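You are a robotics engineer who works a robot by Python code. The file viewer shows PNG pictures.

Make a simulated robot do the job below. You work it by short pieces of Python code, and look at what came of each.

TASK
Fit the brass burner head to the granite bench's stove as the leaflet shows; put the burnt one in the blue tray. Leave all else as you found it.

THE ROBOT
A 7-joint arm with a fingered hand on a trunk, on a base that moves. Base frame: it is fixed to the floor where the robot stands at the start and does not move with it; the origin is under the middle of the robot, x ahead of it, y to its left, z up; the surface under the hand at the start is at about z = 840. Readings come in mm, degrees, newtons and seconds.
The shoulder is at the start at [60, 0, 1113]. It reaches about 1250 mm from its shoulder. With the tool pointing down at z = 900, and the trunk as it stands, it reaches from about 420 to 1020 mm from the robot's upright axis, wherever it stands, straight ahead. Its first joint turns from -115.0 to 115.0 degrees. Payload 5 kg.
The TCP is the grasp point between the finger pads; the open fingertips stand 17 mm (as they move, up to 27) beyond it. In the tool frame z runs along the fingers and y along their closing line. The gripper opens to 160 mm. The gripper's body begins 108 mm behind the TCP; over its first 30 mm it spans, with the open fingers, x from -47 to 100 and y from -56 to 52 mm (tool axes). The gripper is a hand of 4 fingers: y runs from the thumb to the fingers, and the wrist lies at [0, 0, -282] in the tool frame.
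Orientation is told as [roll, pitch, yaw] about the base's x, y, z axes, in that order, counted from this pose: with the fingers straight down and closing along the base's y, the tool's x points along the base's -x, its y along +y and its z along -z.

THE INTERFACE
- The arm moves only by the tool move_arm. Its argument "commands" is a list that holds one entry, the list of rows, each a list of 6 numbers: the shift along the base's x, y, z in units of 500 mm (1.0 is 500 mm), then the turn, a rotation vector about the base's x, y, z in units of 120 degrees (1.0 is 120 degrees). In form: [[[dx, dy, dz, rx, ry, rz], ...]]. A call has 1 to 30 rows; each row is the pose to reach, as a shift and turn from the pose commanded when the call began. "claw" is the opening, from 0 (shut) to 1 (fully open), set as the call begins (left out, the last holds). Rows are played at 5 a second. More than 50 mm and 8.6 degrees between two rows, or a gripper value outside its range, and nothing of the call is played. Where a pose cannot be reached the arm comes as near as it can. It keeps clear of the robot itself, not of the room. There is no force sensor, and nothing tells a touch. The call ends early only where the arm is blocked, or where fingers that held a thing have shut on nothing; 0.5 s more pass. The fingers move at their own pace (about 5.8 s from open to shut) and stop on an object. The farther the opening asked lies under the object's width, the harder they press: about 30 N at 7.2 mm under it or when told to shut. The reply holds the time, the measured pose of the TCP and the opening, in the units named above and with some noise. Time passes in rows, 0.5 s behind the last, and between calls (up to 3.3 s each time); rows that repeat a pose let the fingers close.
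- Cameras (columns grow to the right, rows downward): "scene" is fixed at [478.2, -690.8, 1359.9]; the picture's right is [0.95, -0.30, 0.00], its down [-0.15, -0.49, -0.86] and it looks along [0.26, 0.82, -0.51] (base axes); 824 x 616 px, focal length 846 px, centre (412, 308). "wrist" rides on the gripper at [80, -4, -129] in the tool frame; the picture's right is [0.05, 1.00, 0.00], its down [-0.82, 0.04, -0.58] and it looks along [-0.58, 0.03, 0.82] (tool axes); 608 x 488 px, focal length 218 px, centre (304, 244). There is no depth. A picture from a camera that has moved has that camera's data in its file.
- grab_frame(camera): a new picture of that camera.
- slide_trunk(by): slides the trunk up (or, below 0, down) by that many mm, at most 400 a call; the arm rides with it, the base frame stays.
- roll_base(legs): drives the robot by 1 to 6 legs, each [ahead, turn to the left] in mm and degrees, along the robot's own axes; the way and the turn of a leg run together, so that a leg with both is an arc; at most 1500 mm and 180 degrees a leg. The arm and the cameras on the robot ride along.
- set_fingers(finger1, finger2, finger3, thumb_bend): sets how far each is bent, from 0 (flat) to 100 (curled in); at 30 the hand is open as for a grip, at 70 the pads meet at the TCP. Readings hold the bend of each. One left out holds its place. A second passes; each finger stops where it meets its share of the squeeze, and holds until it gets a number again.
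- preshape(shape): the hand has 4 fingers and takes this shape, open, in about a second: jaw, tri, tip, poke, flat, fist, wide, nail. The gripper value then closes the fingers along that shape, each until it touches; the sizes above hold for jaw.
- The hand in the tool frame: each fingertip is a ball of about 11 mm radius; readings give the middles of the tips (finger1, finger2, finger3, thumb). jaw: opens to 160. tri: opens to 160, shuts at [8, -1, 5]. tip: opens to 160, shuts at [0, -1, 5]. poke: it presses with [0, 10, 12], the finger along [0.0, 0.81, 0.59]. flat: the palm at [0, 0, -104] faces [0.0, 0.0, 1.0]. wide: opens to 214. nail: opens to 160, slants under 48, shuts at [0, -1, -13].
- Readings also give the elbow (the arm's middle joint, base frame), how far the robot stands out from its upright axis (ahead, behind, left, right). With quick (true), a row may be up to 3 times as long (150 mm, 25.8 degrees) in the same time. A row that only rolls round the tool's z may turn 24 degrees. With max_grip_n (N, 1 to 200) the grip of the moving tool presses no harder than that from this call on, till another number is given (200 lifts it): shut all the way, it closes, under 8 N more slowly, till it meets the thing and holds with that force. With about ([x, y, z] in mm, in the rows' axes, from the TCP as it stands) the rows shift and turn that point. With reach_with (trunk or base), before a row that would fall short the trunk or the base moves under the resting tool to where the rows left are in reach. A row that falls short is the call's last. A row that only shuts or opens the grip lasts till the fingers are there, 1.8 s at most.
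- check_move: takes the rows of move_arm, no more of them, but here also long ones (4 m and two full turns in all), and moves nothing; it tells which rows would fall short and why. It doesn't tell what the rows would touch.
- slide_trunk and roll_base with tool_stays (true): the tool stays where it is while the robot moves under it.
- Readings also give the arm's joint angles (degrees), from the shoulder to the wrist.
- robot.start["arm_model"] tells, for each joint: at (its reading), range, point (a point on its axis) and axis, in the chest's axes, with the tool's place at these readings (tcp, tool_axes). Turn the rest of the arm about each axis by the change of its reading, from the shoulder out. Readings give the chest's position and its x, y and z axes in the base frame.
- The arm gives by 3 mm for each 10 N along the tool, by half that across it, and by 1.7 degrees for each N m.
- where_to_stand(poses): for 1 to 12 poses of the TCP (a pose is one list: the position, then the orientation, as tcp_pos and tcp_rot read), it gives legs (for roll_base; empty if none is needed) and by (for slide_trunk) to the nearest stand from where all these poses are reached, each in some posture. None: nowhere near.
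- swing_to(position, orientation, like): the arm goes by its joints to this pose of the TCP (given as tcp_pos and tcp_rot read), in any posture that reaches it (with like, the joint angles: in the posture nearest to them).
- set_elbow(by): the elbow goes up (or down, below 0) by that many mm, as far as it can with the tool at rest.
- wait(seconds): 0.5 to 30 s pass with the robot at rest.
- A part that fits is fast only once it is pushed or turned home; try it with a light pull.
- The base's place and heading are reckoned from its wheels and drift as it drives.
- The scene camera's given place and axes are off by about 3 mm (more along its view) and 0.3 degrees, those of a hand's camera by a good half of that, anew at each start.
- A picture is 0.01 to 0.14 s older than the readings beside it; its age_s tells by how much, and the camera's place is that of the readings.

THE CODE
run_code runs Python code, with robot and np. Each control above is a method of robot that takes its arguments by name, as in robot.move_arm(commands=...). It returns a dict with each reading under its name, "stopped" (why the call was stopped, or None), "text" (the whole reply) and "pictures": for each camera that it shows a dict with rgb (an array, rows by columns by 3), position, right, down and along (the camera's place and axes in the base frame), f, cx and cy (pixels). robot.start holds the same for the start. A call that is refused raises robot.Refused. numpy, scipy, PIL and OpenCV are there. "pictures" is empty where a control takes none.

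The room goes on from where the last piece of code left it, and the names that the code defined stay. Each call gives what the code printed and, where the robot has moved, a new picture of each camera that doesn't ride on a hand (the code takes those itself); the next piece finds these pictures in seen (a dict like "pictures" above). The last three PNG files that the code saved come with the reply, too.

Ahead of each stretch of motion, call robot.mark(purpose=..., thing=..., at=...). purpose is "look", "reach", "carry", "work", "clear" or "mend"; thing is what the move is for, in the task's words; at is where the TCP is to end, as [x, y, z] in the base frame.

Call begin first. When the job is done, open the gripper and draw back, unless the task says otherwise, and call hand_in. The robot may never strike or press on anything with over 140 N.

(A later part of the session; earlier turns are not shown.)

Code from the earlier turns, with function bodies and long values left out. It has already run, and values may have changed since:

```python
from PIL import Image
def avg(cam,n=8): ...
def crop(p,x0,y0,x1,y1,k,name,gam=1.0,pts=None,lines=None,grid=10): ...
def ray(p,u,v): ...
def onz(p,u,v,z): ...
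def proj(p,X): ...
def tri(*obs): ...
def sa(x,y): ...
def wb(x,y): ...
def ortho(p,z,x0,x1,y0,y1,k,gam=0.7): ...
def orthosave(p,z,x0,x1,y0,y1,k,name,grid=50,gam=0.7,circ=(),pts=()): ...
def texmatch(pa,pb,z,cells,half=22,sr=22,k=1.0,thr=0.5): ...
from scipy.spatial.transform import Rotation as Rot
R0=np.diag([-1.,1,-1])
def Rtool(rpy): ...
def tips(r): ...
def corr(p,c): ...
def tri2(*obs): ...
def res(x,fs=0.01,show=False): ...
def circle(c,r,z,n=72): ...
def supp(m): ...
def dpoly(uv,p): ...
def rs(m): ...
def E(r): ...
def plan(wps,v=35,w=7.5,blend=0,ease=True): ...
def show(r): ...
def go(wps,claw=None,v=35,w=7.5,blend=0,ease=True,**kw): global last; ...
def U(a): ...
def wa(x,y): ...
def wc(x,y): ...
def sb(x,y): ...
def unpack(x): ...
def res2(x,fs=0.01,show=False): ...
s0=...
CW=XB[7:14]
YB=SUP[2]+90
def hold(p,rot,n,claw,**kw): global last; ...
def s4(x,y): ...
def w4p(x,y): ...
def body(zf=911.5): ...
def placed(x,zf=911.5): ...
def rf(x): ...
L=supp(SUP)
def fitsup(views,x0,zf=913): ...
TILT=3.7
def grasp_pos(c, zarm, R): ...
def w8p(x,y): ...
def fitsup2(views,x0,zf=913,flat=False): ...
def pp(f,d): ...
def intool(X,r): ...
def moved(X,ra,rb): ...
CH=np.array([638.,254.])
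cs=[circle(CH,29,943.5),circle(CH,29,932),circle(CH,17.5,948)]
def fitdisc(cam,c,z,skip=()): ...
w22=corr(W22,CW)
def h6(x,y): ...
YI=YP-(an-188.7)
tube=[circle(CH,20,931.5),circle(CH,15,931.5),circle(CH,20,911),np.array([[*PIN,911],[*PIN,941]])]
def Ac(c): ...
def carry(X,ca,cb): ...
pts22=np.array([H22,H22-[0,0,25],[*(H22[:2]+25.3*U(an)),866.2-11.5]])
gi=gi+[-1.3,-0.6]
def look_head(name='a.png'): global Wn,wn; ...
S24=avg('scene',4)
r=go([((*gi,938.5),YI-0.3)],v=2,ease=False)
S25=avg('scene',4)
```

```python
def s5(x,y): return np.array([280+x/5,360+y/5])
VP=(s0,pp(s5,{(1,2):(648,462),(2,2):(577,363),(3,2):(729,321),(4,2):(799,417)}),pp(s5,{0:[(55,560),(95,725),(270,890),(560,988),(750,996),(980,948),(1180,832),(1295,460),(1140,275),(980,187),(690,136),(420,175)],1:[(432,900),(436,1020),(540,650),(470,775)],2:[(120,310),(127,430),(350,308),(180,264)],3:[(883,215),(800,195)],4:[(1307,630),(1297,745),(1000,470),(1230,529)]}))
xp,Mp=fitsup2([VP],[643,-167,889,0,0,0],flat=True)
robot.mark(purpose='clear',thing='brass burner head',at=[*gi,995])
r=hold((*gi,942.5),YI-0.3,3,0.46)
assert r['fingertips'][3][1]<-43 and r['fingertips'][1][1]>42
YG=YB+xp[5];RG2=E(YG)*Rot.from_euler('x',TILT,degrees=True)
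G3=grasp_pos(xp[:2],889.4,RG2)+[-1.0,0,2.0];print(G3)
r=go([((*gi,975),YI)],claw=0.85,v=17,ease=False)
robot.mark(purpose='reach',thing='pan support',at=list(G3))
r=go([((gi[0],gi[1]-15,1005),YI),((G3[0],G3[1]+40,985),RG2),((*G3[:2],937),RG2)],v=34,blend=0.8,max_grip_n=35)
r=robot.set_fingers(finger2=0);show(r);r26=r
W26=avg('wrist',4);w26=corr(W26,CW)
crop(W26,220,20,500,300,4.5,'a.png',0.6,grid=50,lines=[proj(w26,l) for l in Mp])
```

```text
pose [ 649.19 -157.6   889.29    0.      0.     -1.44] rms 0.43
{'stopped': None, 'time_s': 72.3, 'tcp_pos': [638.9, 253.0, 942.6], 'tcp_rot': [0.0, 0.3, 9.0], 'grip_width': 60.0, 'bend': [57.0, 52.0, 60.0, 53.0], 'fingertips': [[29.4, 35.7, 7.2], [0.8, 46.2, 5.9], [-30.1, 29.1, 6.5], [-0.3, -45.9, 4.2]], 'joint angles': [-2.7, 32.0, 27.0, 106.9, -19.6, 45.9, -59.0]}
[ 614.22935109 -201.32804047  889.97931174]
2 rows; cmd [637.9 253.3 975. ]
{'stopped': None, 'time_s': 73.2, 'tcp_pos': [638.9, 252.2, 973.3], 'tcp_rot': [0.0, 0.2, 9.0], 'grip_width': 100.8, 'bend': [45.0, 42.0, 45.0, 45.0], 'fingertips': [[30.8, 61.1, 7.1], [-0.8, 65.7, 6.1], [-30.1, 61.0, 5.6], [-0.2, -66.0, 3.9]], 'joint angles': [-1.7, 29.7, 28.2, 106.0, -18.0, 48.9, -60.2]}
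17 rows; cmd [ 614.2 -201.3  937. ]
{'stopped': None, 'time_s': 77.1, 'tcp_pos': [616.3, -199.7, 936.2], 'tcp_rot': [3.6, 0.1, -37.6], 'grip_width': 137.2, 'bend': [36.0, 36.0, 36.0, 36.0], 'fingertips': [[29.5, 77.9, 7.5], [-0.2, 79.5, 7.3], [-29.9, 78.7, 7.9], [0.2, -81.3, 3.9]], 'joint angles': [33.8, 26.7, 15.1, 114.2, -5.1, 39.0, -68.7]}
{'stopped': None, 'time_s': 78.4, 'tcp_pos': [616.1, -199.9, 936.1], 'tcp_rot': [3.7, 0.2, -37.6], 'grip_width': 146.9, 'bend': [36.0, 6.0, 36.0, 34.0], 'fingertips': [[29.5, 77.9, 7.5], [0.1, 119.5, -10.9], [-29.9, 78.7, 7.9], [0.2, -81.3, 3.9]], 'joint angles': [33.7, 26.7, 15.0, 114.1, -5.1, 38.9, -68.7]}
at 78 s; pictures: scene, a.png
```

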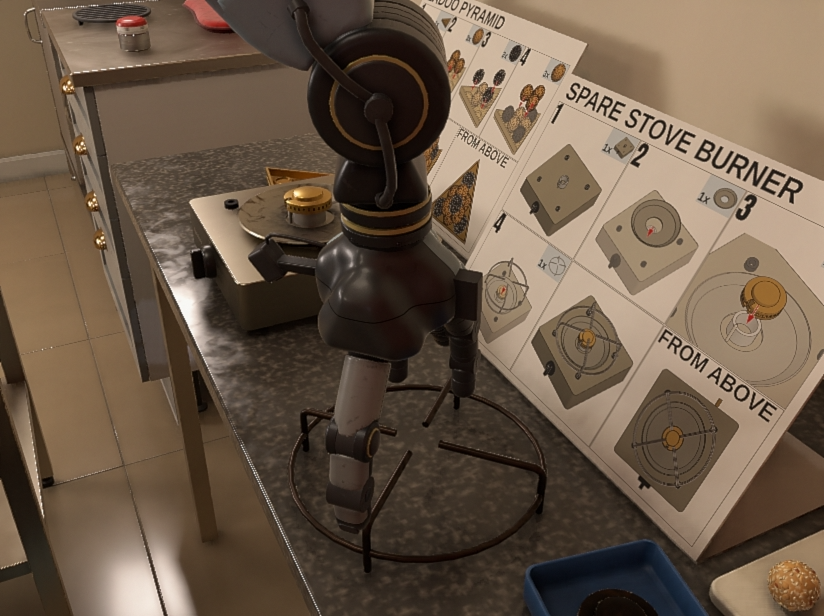

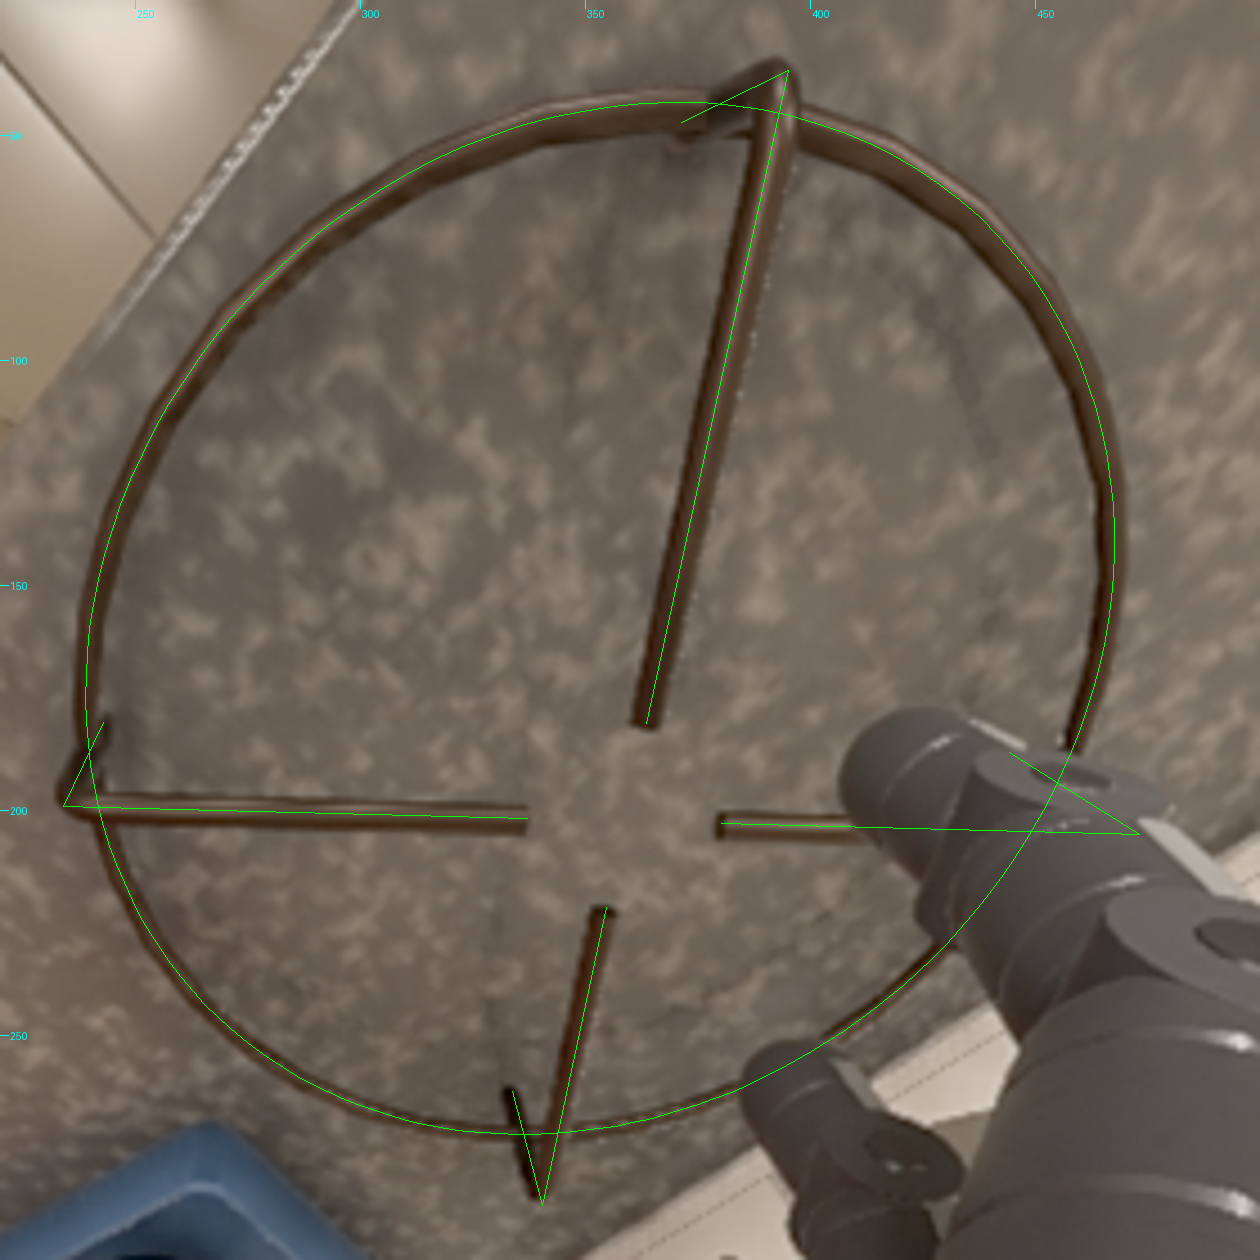

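```python
G3=G3+[-0.7,-1.2,0]
r=go([(G3,RG2)],v=13,max_grip_n=22)
e=[intool(m[1:],r).round(1) for m in Mp[1:]];print(e)
Wt=avg('wrist',1);crop(Wt,140,0,520,340,3,'b.png',0.6,lines=[proj(corr(Wt,CW),l) for l in Mp],grid=50)
if abs(e[0][0,0])<2.5:
    r=robot.set_fingers(finger1=52,finger3=52,thumb_bend=52);show(r)
r27=r
W27=avg('wrist',4);w27=corr(W27,CW)
crop(W27,140,0,520,340,3.5,'a.png',0.6,lines=[proj(w27,l) for l in Mp],grid=50)
```

```text
6 rows; cmd [ 613.5 -202.5  890. ]
{'stopped': None, 'time_s': 80.1, 'tcp_pos': [614.2, -202.2, 890.4], 'tcp_rot': [3.7, 0.2, -37.6], 'grip_width': 146.9, 'bend': [36.0, 0.0, 36.0, 34.0], 'fingertips': [[29.5, 77.9, 7.5], [0.5, 125.7, -16.1], [-29.9, 78.7, 7.9], [0.2, -81.3, 3.9]], 'joint angles': [33.2, 30.6, 14.0, 115.3, -6.4, 34.0, -68.2]}
[array([[ -0.1, -53.4,  -2.3],
       [ -0.4,  36.6,   3.5]]), array([[109.6,  56.9,   5.2],
       [ 19.4,  56.6,   4.8]]), array([[ -1. , 166.4,  11.9],
       [ -0.6,  76.3,   6. ]]), array([[-110.6,   56.1,    4.3],
       [ -20.4,   56.4,    4.7]])]
{'stopped': None, 'time_s': 81.3, 'tcp_pos': [614.4, -202.1, 890.9], 'tcp_rot': [3.5, -0.1, -37.8], 'grip_width': 122.2, 'bend': [45.0, 0.0, 45.0, 36.0], 'fingertips': [[29.9, 59.7, 10.3], [0.5, 125.7, -16.1], [-29.8, 60.2, 10.1], [-0.7, -74.1, 5.8]], 'joint angles': [33.0, 30.5, 13.8, 115.2, -6.5, 34.1, -68.0]}
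at 81 s; pictures: scene, b.png, a.png
```

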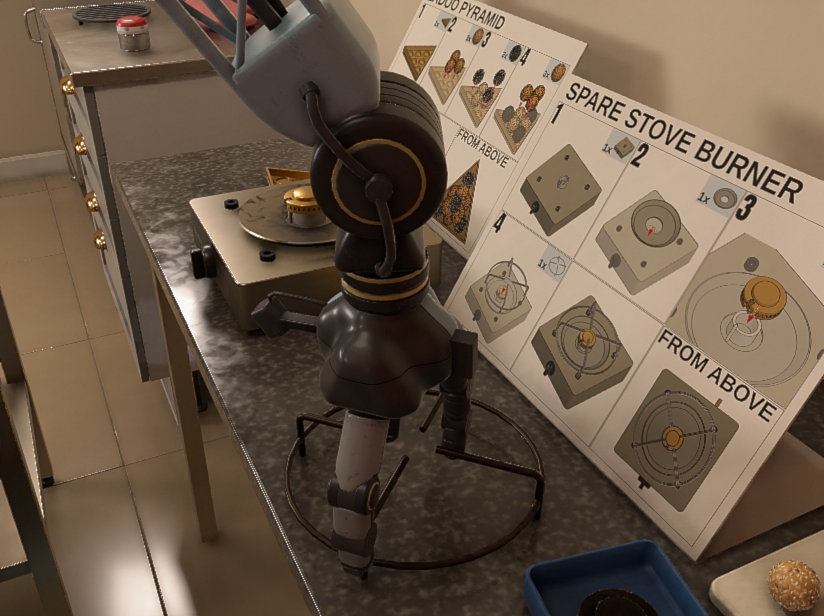

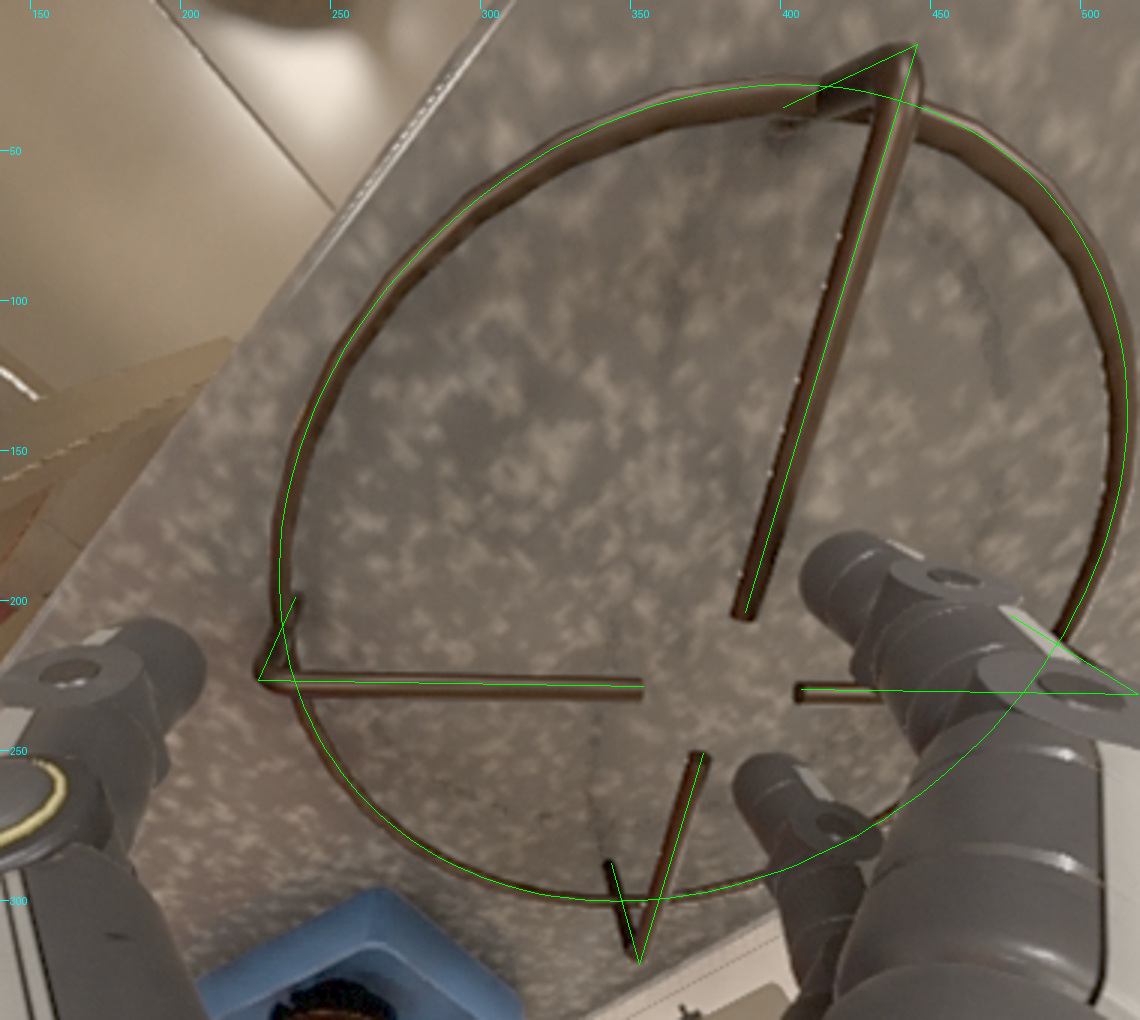

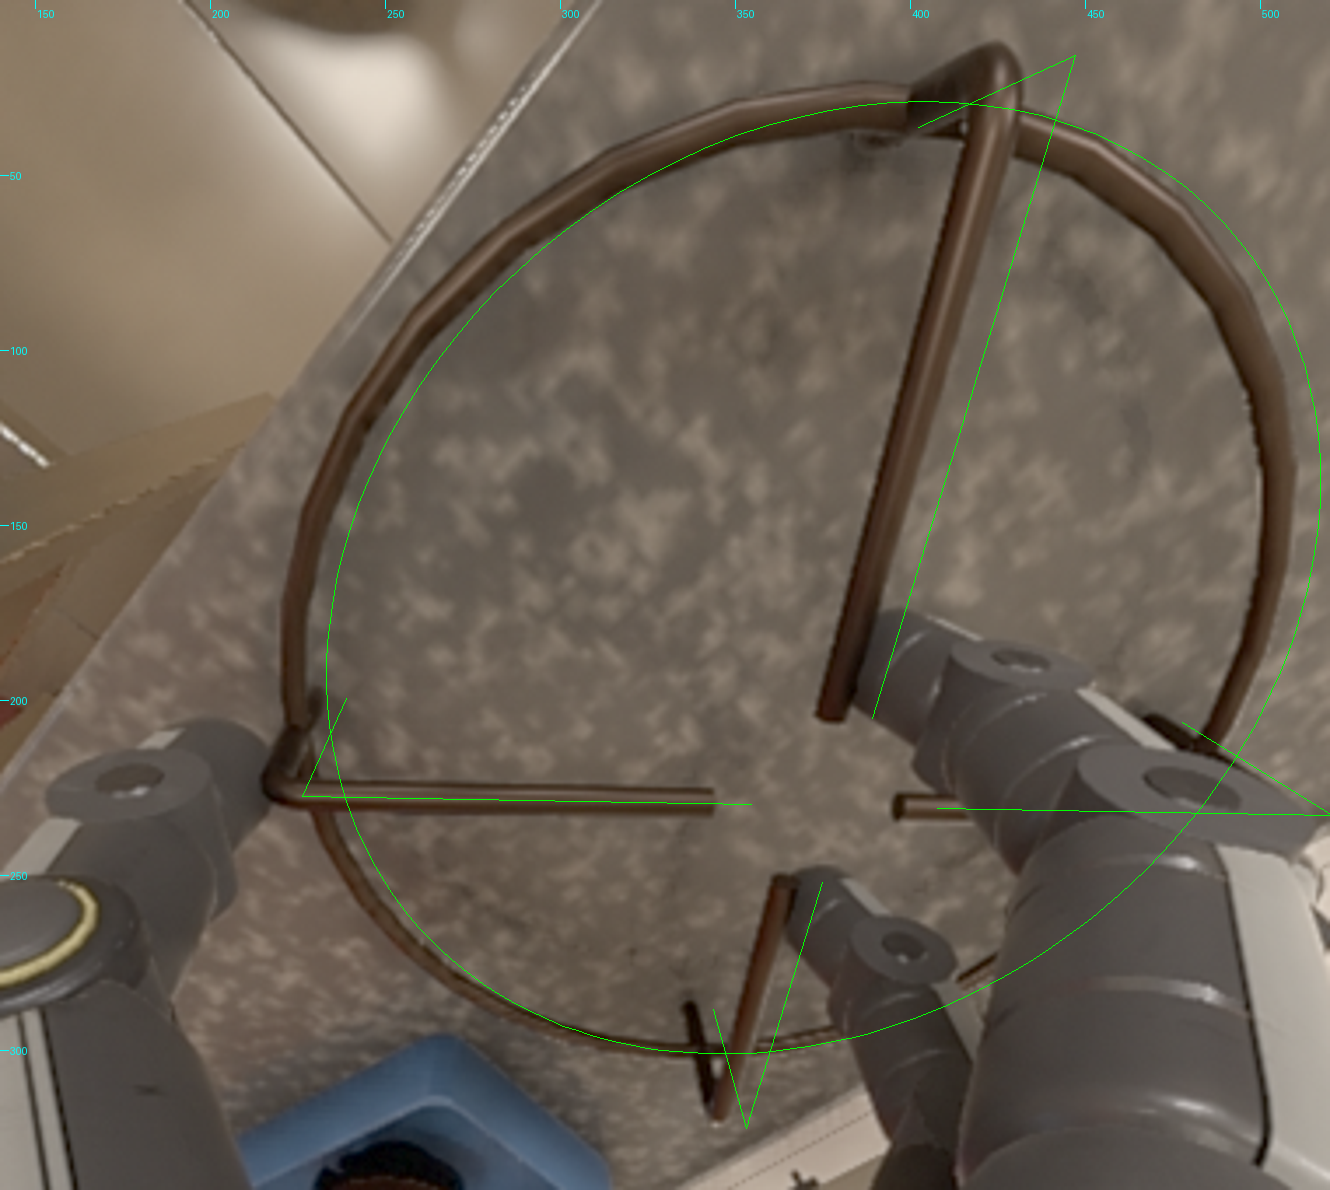

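```python
G4=np.array([*(CH-48.9*U(YB+90)-[1,0.3]),978])
robot.mark(purpose='carry',thing='pan support, back into the stove sockets',at=[*G4[:2],960])
r=go([(G3+[0,0,30],RG2)],v=12);r28=r
W28=avg('wrist',4);w28=corr(W28,CW)
crop(W28,140,0,520,340,3.5,'a.png',0.6,grid=50)
```

```text
5 rows; cmd [ 613.5 -202.5  920. ]
{'stopped': None, 'time_s': 82.9, 'tcp_pos': [614.7, -201.1, 917.9], 'tcp_rot': [3.5, 0.0, -37.8], 'grip_width': 122.6, 'bend': [45.0, 0.0, 45.0, 36.0], 'fingertips': [[29.9, 59.7, 10.3], [0.5, 125.7, -16.1], [-29.7, 58.6, 9.5], [-0.7, -74.1, 5.8]], 'joint angles': [33.6, 28.1, 14.7, 114.6, -5.7, 37.2, -68.5]}
at 83 s; pictures: scene, a.png
```

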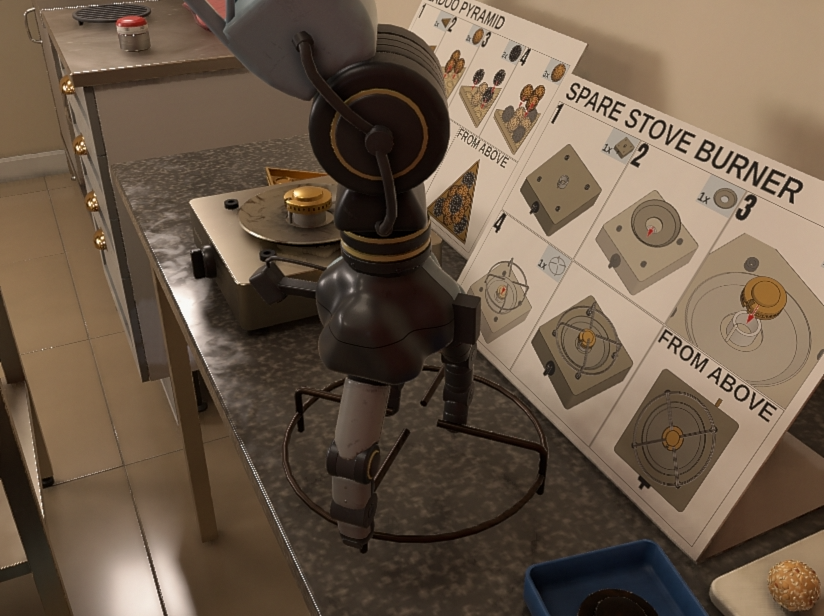

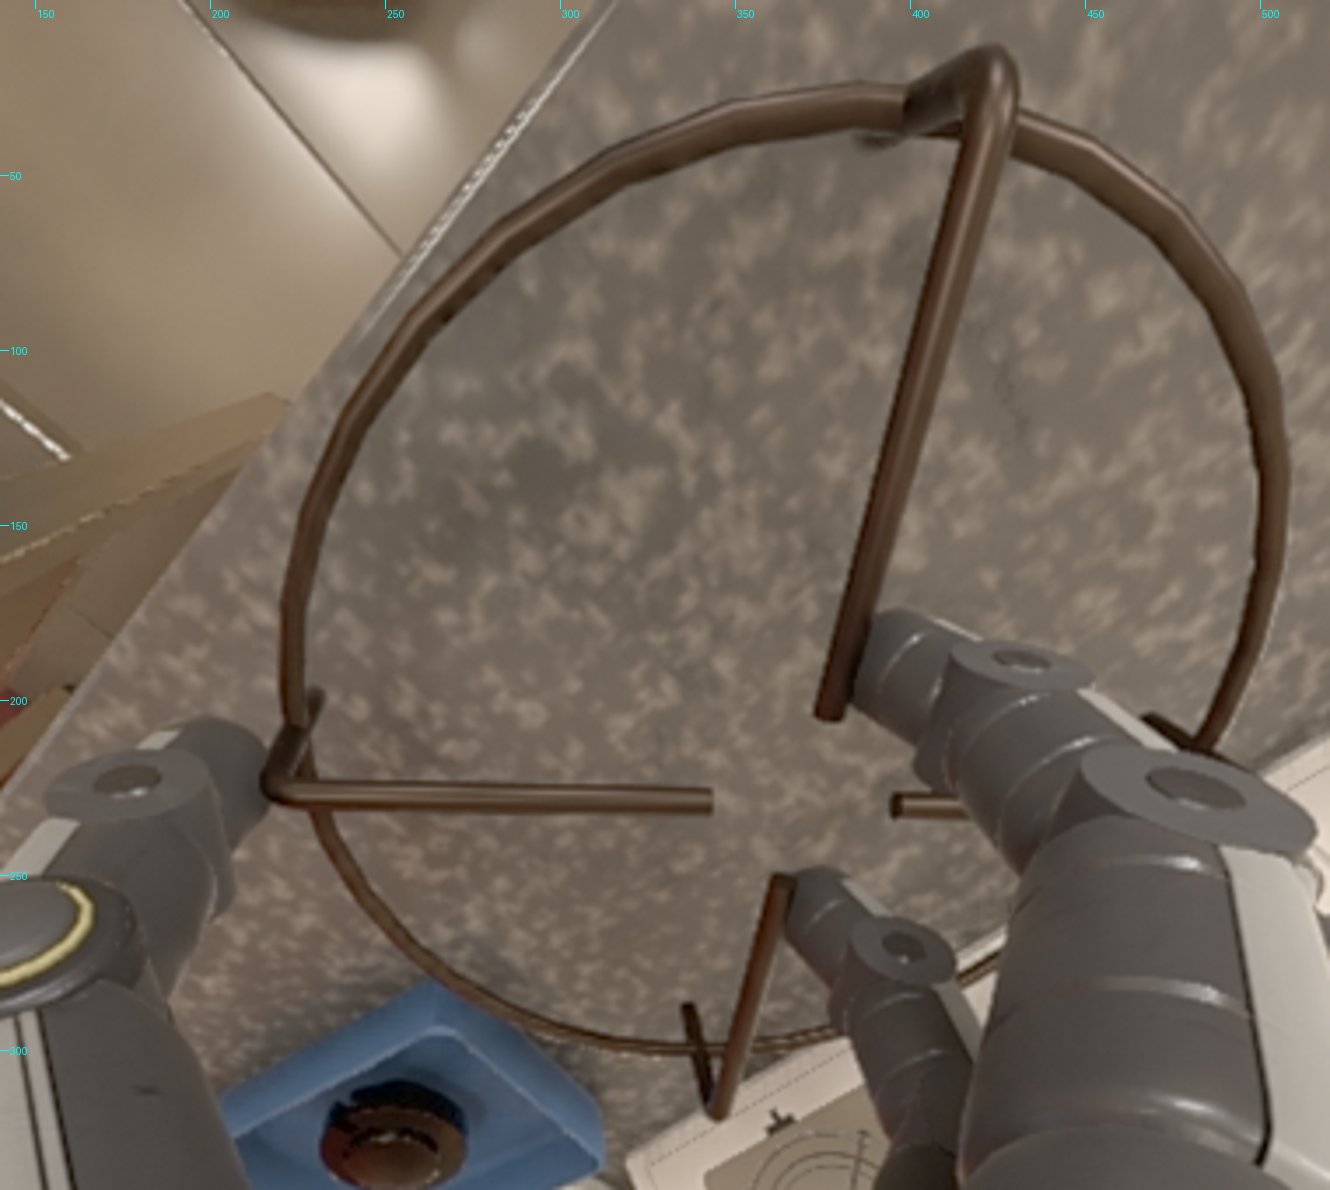

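```python
def w35(x,y): return np.array([140+x/3.5,y/3.5])
ob28=(pp(w35,{(1,2):(712,801),(2,2):(829,714),(3,2):(895,805),(4,2):(783,878)}),pp(w35,{0:[(292,660),(310,530),(385,375),(550,207),(670,142),(790,112),(1060,146),(1195,245),(1245,345),(1273,510),(1246,670),(980,968),(800,1041),(620,1044),(500,1008),(370,900)],1:[(340,795),(550,797),(312,705)],2:[(978,170),(930,350),(880,530)],3:[(1160,723),(1190,744)],4:[(755,985),(725,1090),(691,1020),(702,1070)]}))
x28,M28=fitsup2([(w28,*ob28)],[645,-163,917,0,0,0])
ci=intool(x28[:3],r28);print(ci)
Y5=r28['tcp_rot'][2]-x28[5]-0.1;RG5=E(Y5)*Rot.from_euler('x',TILT,degrees=True)
G4=np.array([*(CH-((RG5.as_matrix()@R0)@ci)[:2]-[1,0.5]),977]);print(G4,Y5)
r=go([((G3[0],G3[1]+20,975),RG2),((G3[0],-70,1030),RG2),((*G4[:2],1030),RG5),(G4,RG5)],v=26,blend=0.8);r29=r
W29=avg('wrist',4);w29=corr(W29,CW);S29=avg('scene',4)
M29=[carry(l,w28,w29) for l in M28]
crop(W29,140,0,520,340,3.5,'a.png',0.6,grid=50,lines=[proj(w29,l) for l in M29])
crop(S29,205,80,425,275,6,'b.png',0.6,lines=[proj(s0,l) for l in M29])
```

```text
pose [ 644.58 -163.7   917.5     0.34    0.05   -1.56] rms 0.53
[-0.68580822 47.74754995  3.32290818]
[608.0884521 215.3501916 977.       ] -36.3354778780082
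23 rows; cmd [608.1 215.4 977. ]
{'stopped': None, 'time_s': 88.0, 'tcp_pos': [610.3, 215.3, 975.8], 'tcp_rot': [3.8, -0.1, -36.5], 'grip_width': 122.5, 'bend': [45.0, 0.0, 45.0, 36.0], 'fingertips': [[29.9, 59.7, 10.3], [0.5, 125.7, -16.1], [-29.7, 58.6, 9.5], [-0.7, -74.1, 5.8]], 'joint angles': [-1.6, 23.1, 22.6, 114.6, -10.4, 40.9, -23.5]}
at 88 s; pictures: scene, a.png, b.png
```

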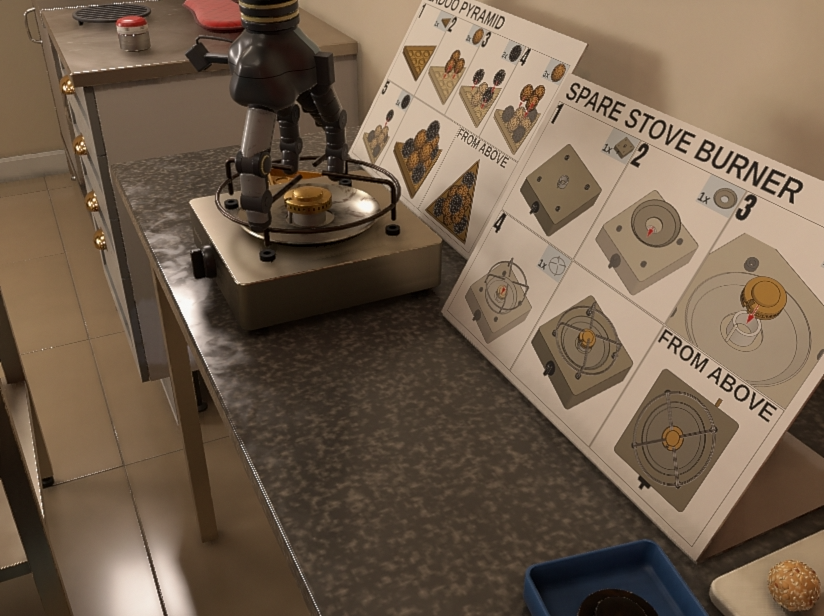

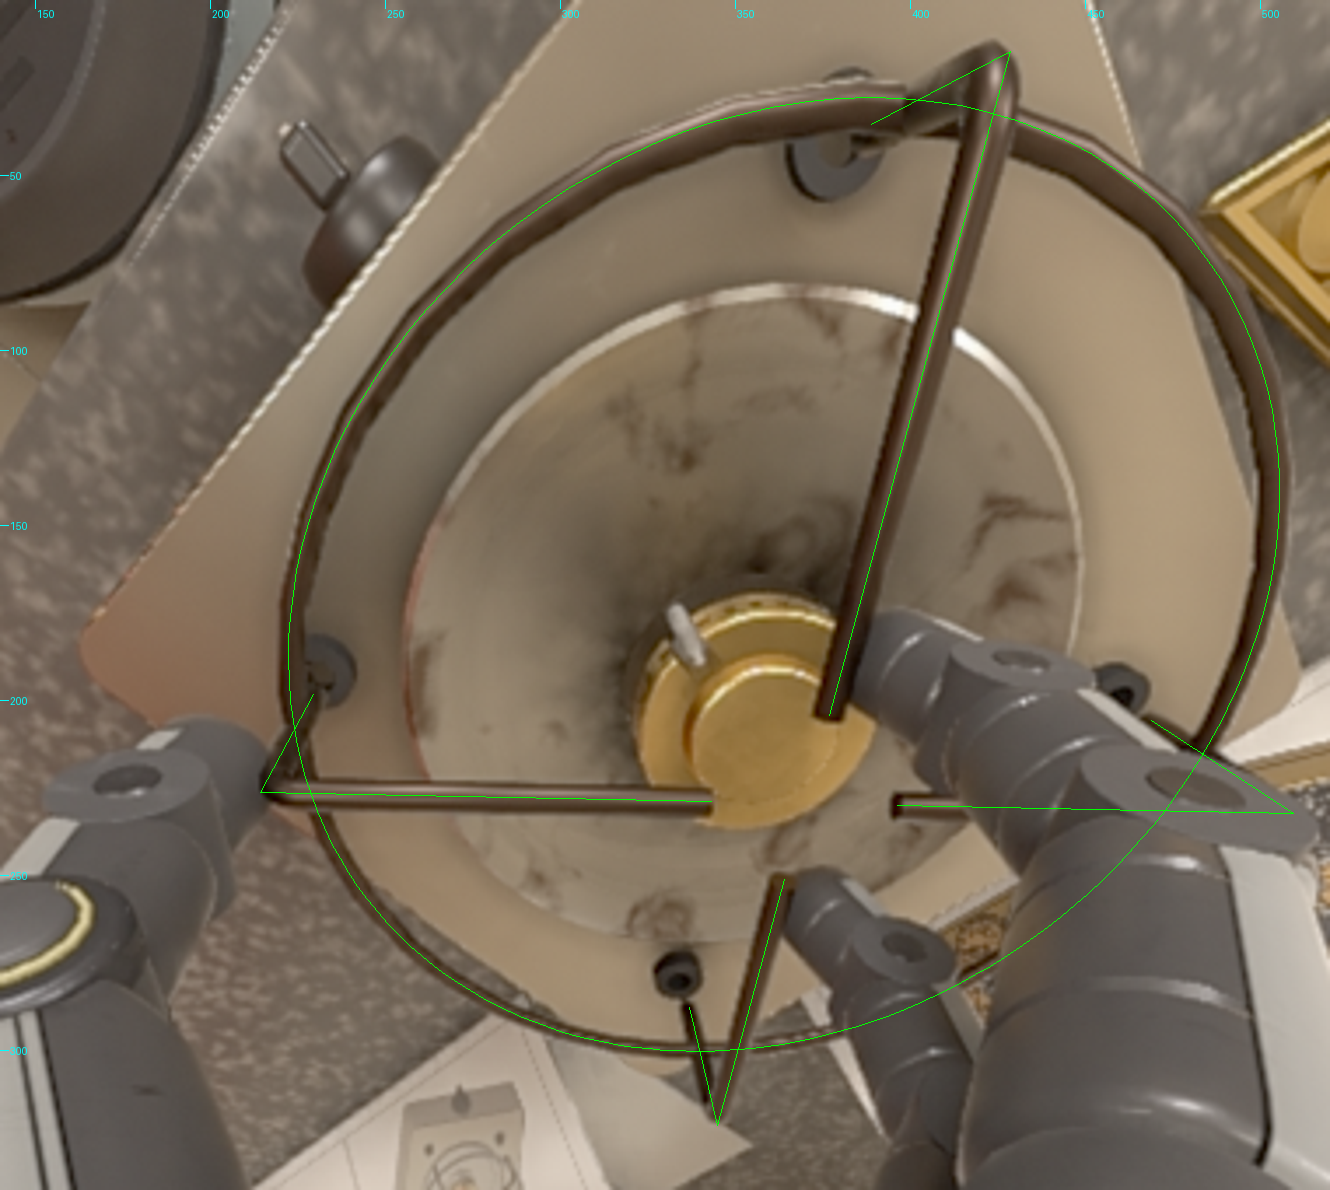

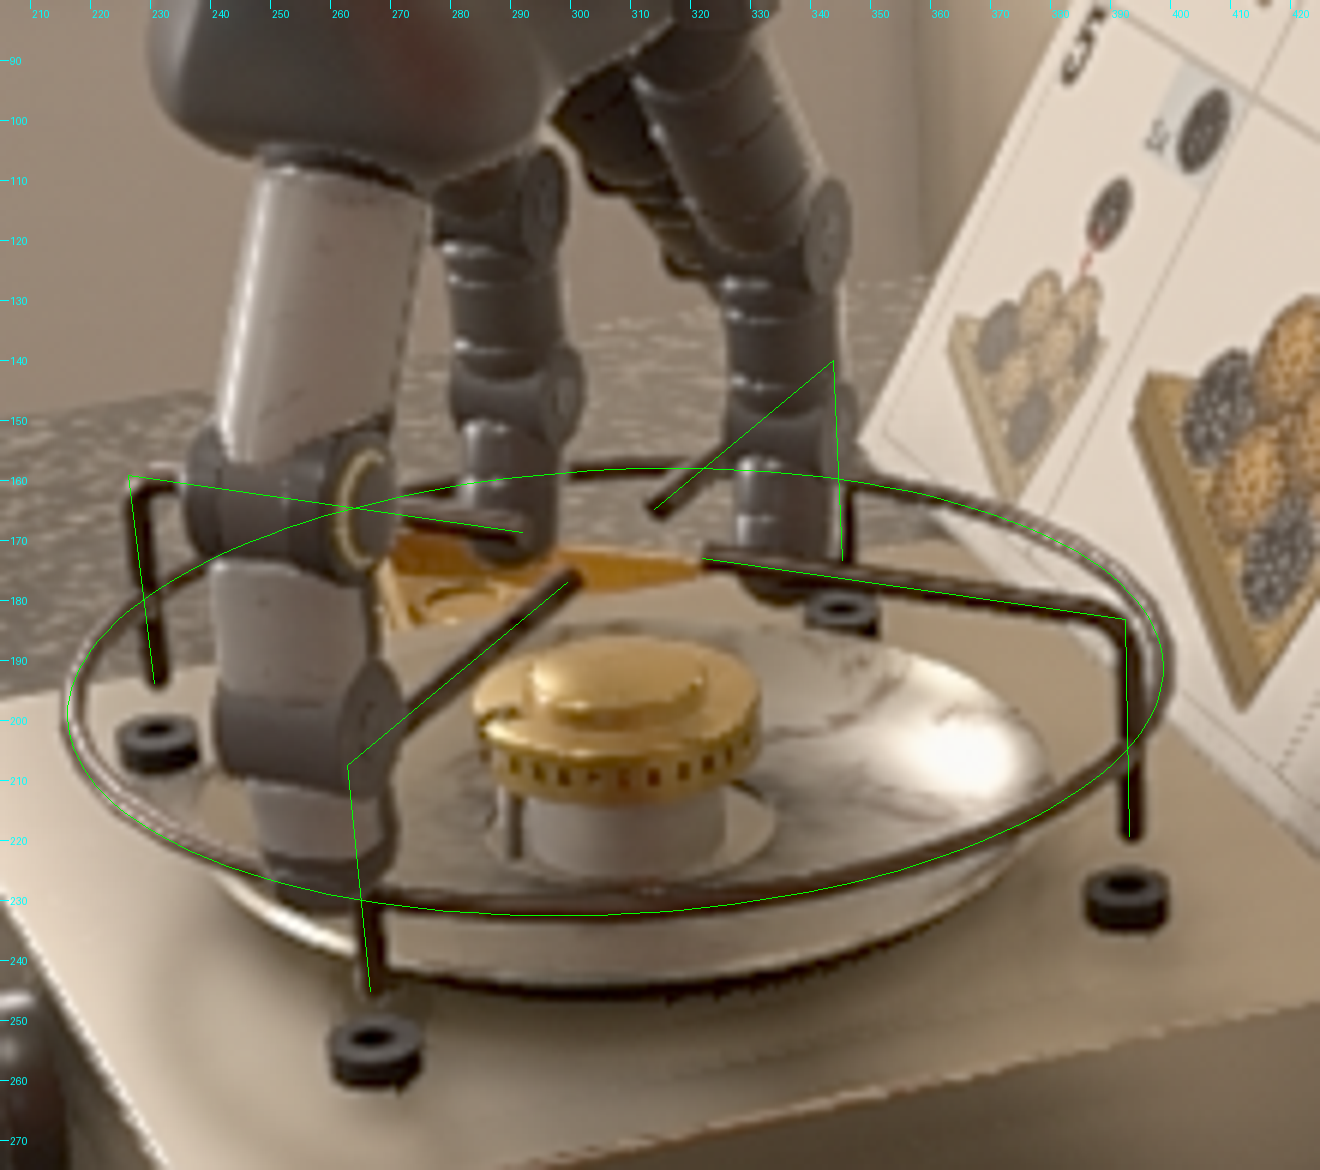

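```python
def zoom4(Wp,cam,M,name):
    ims=[]
    for m in M[1:]:
        f=m[0];tgt=np.array([f[0],f[1],917.2]);u,v=proj(cam,tgt);x0,y0=int(u)-20,max(int(v)-20,0)
        crop(Wp,x0,y0,x0+40,y0+40,12,'t.png',0.55,grid=0,lines=[proj(cam,circle(tgt,2.6,917.2)),proj(cam,circle(tgt,8.5,917.2))]);ims.append(np.array(Image.open('t.png')))
    Image.fromarray(np.vstack([np.hstack(ims[:2]),np.hstack(ims[2:])])).save(name)
for m,q,p in zip(M29[1:],[(322,671),(836,135),(1121,694),(678,979)],[(374,1036),(157,731),(841,608),(1127,885)]):
    print(m[0].round(1),(onz(w29,*w35(*q),917.2)-m[0]).round(1),(onz(s0,*s4(*p),917.2)-m[0]).round(1))
zoom4(W29,w29,M29,'a.png')
import os;os.remove('t.png')
```

```text
[572.7 167.6 927.1] [-1.5  1.7 -9.9] [-0.1  1.  -9.9]
[550.4 321.7 928.1] [ -1.5  -2.1 -10.9] [ -0.6   0.1 -10.9]
[704.5 344.  929.2] [ -2.9  -0.  -12. ] [ -0.4   1.6 -12. ]
[726.8 189.9 928.1] [ -3.3  -0.3 -10.9] [ -0.3   0.7 -10.9]
at 88 s; pictures: a.png
```

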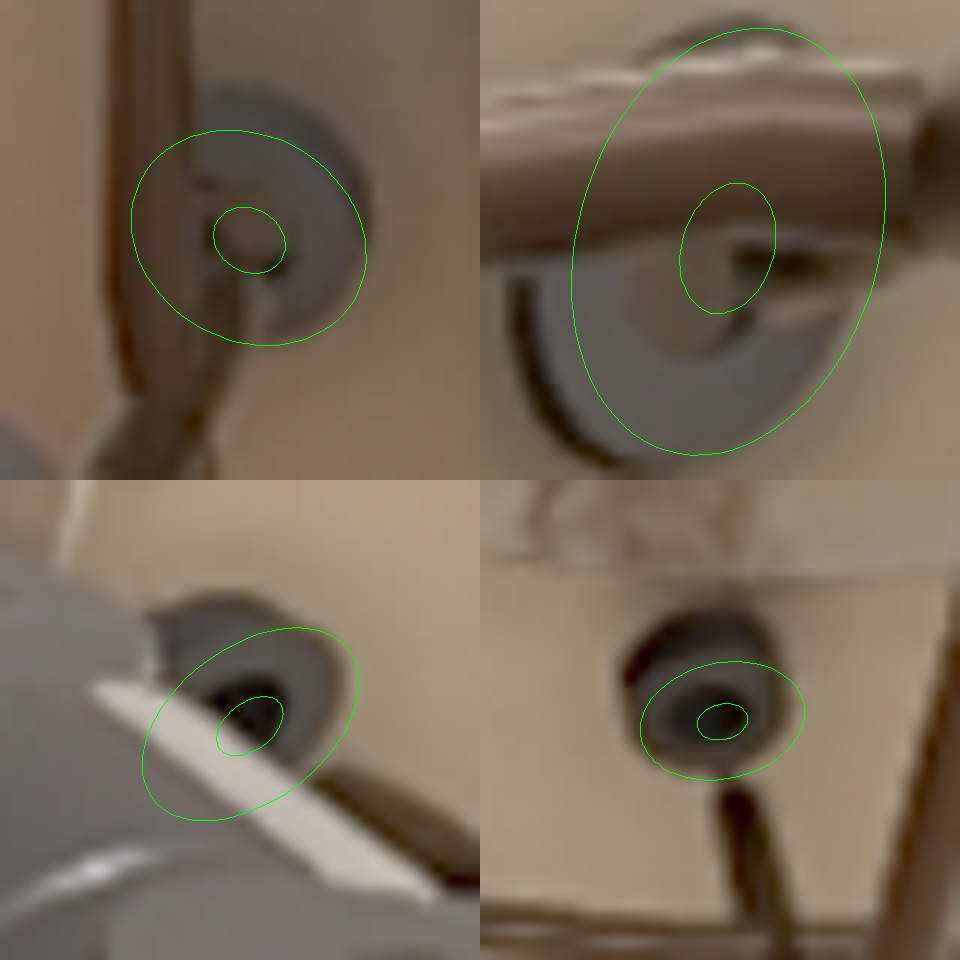

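```python
RG6=E(Y5)*Rot.from_euler('x',3.3,degrees=True)
G5=G4[:2]+[-0.9,-0.1]
r=go([((*G5,970),RG6)],v=3.5);r30=r
W30=avg('wrist',4);w30=corr(W30,CW);S30=avg('scene',4)
M30=[carry(l,w28,w30) for l in M28];print([m[0].round(1) for m in M30[1:]])
zoom4(W30,w30,M30,'a.png');os.remove('t.png')
crop(S30,205,130,425,275,6,'b.png',0.6)
```

```text
5 rows; cmd [607.2 215.3 970. ]
{'stopped': None, 'time_s': 89.5, 'tcp_pos': [609.0, 216.6, 968.9], 'tcp_rot': [3.3, -0.1, -36.4], 'grip_width': 122.5, 'bend': [45.0, 0.0, 45.0, 36.0], 'fingertips': [[29.9, 59.7, 10.3], [0.5, 125.7, -16.1], [-29.7, 58.6, 9.5], [-0.7, -74.1, 5.8]], 'joint angles': [-2.3, 23.8, 22.2, 114.7, -11.0, 40.7, -22.8]}
[array([571. , 167.7, 921.4]), array([548.6, 321.8, 921.2]), array([702.7, 344.1, 920.8]), array([725.1, 190.1, 921.1])]
at 89 s; pictures: scene, a.png, b.png
```

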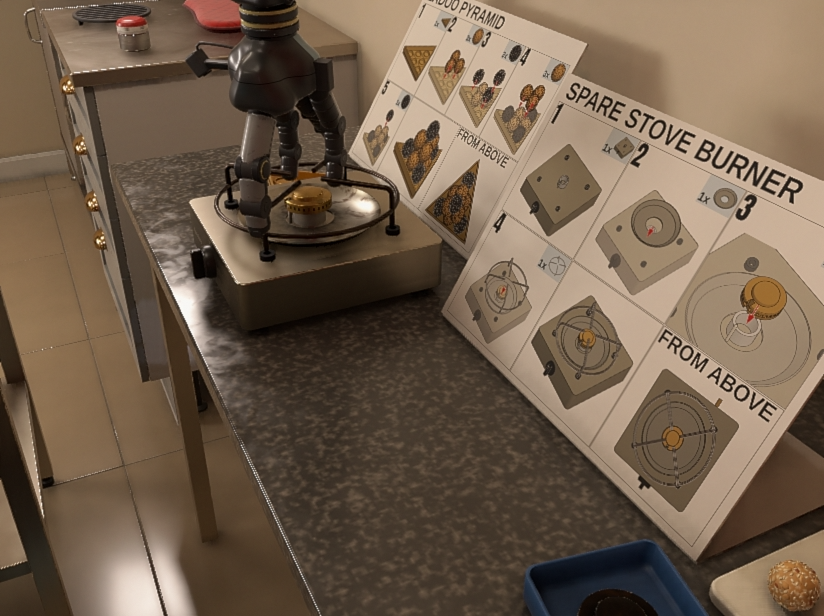

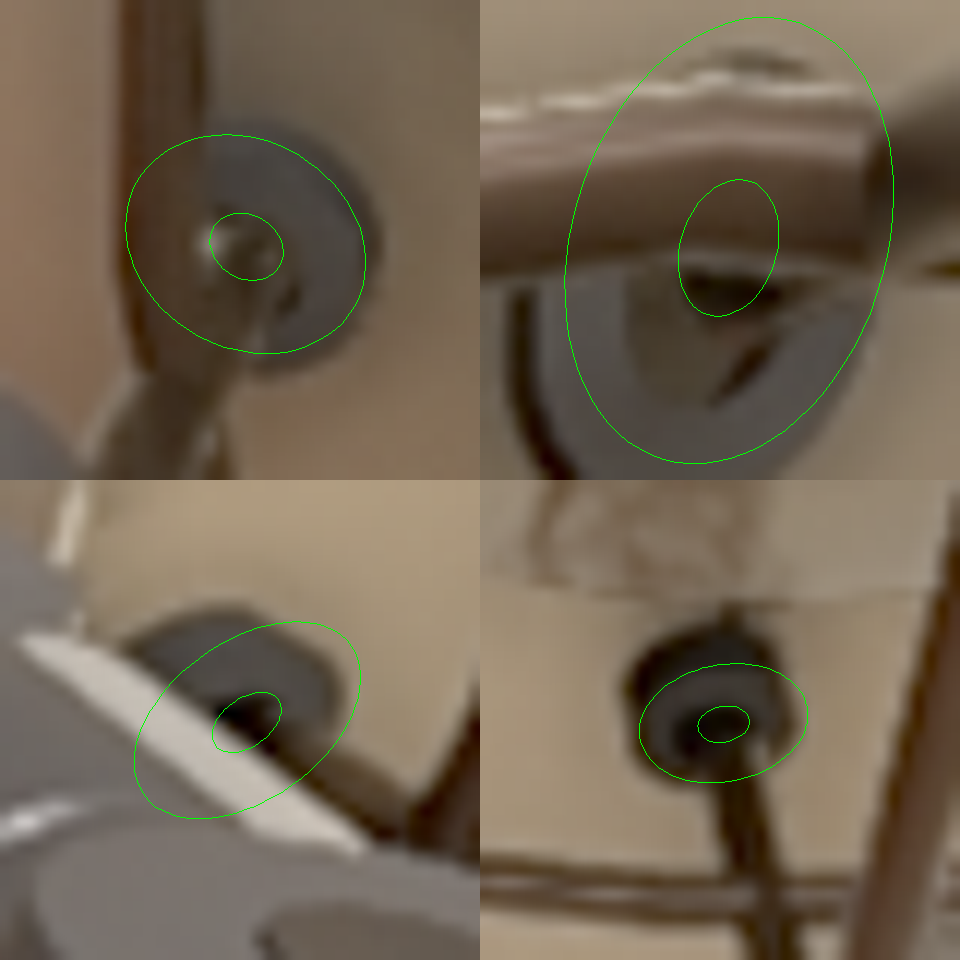

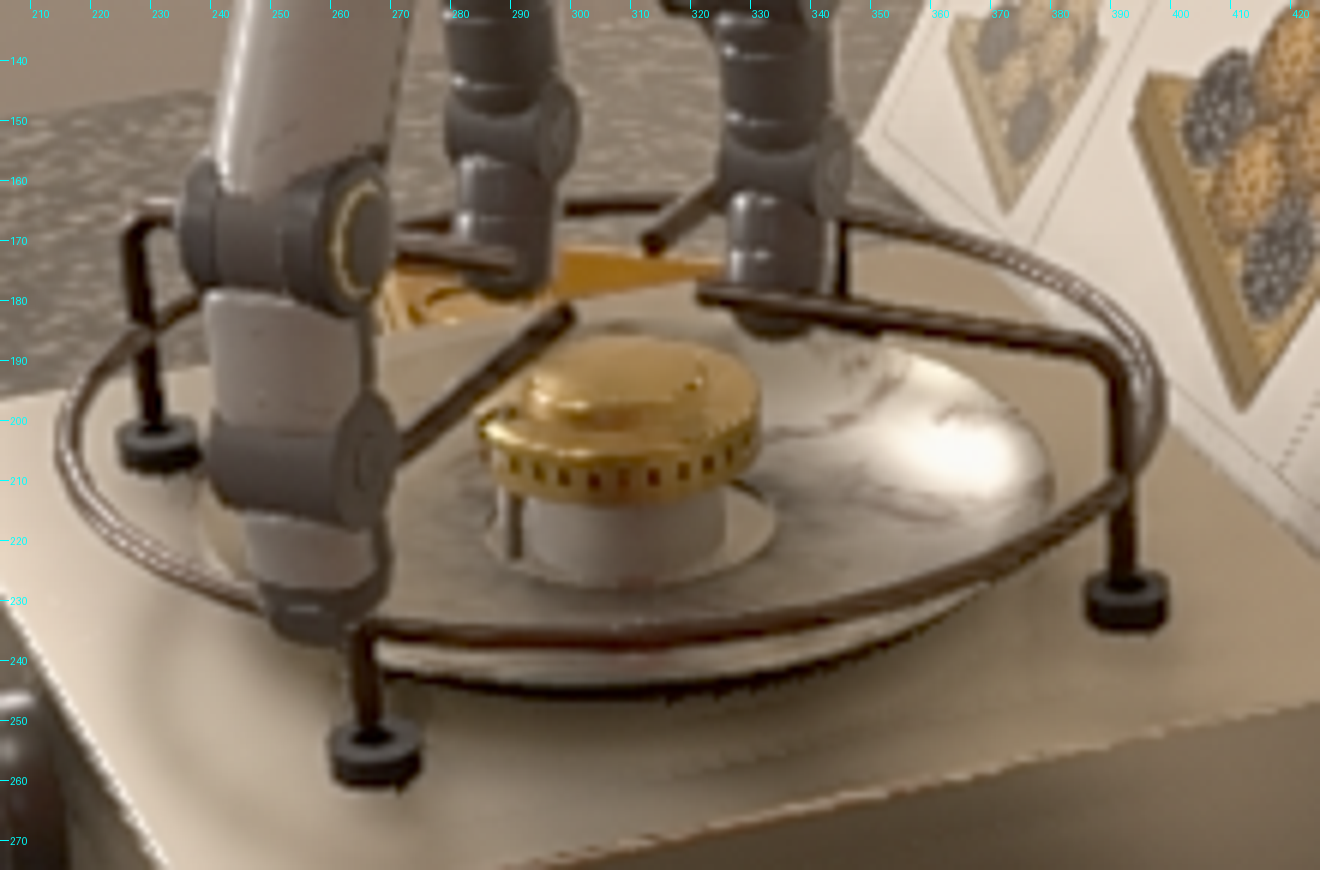

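```python
G6=G5+[0.4,-0.8]
r=go([((*G6,968.5),RG6),((*G6,960.8),RG6)],v=2.5);r31=r
W31=avg('wrist',4);w31=corr(W31,CW);S31=avg('scene',4)
M31=[carry(l,w28,w31) for l in M28];print([m[0].round(1) for m in M31[1:]])
crop(W31,140,0,520,340,3.5,'a.png',0.6,grid=50,lines=[proj(w31,l) for l in M31])
crop(S31,205,80,425,275,6,'b.png',0.6,lines=[proj(s0,l) for l in L])
```

```text
6 rows; cmd [607.6 214.5 960.8]
{'stopped': None, 'time_s': 90.9, 'tcp_pos': [610.8, 214.4, 960.3], 'tcp_rot': [3.4, -0.1, -36.4], 'grip_width': 122.3, 'bend': [45.0, 0.0, 45.0, 36.0], 'fingertips': [[29.9, 59.5, 10.2], [0.5, 125.7, -16.1], [-29.3, 59.1, 9.0], [-0.8, -74.4, 5.9]], 'joint angles': [-2.4, 24.5, 21.9, 115.0, -11.4, 39.6, -22.6]}
[array([572.9, 166.8, 912.8]), array([550.7, 320.9, 912.8]), array([704.8, 343.1, 913.1]), array([727. , 189. , 913.1])]
at 91 s; pictures: scene, a.png, b.png
```

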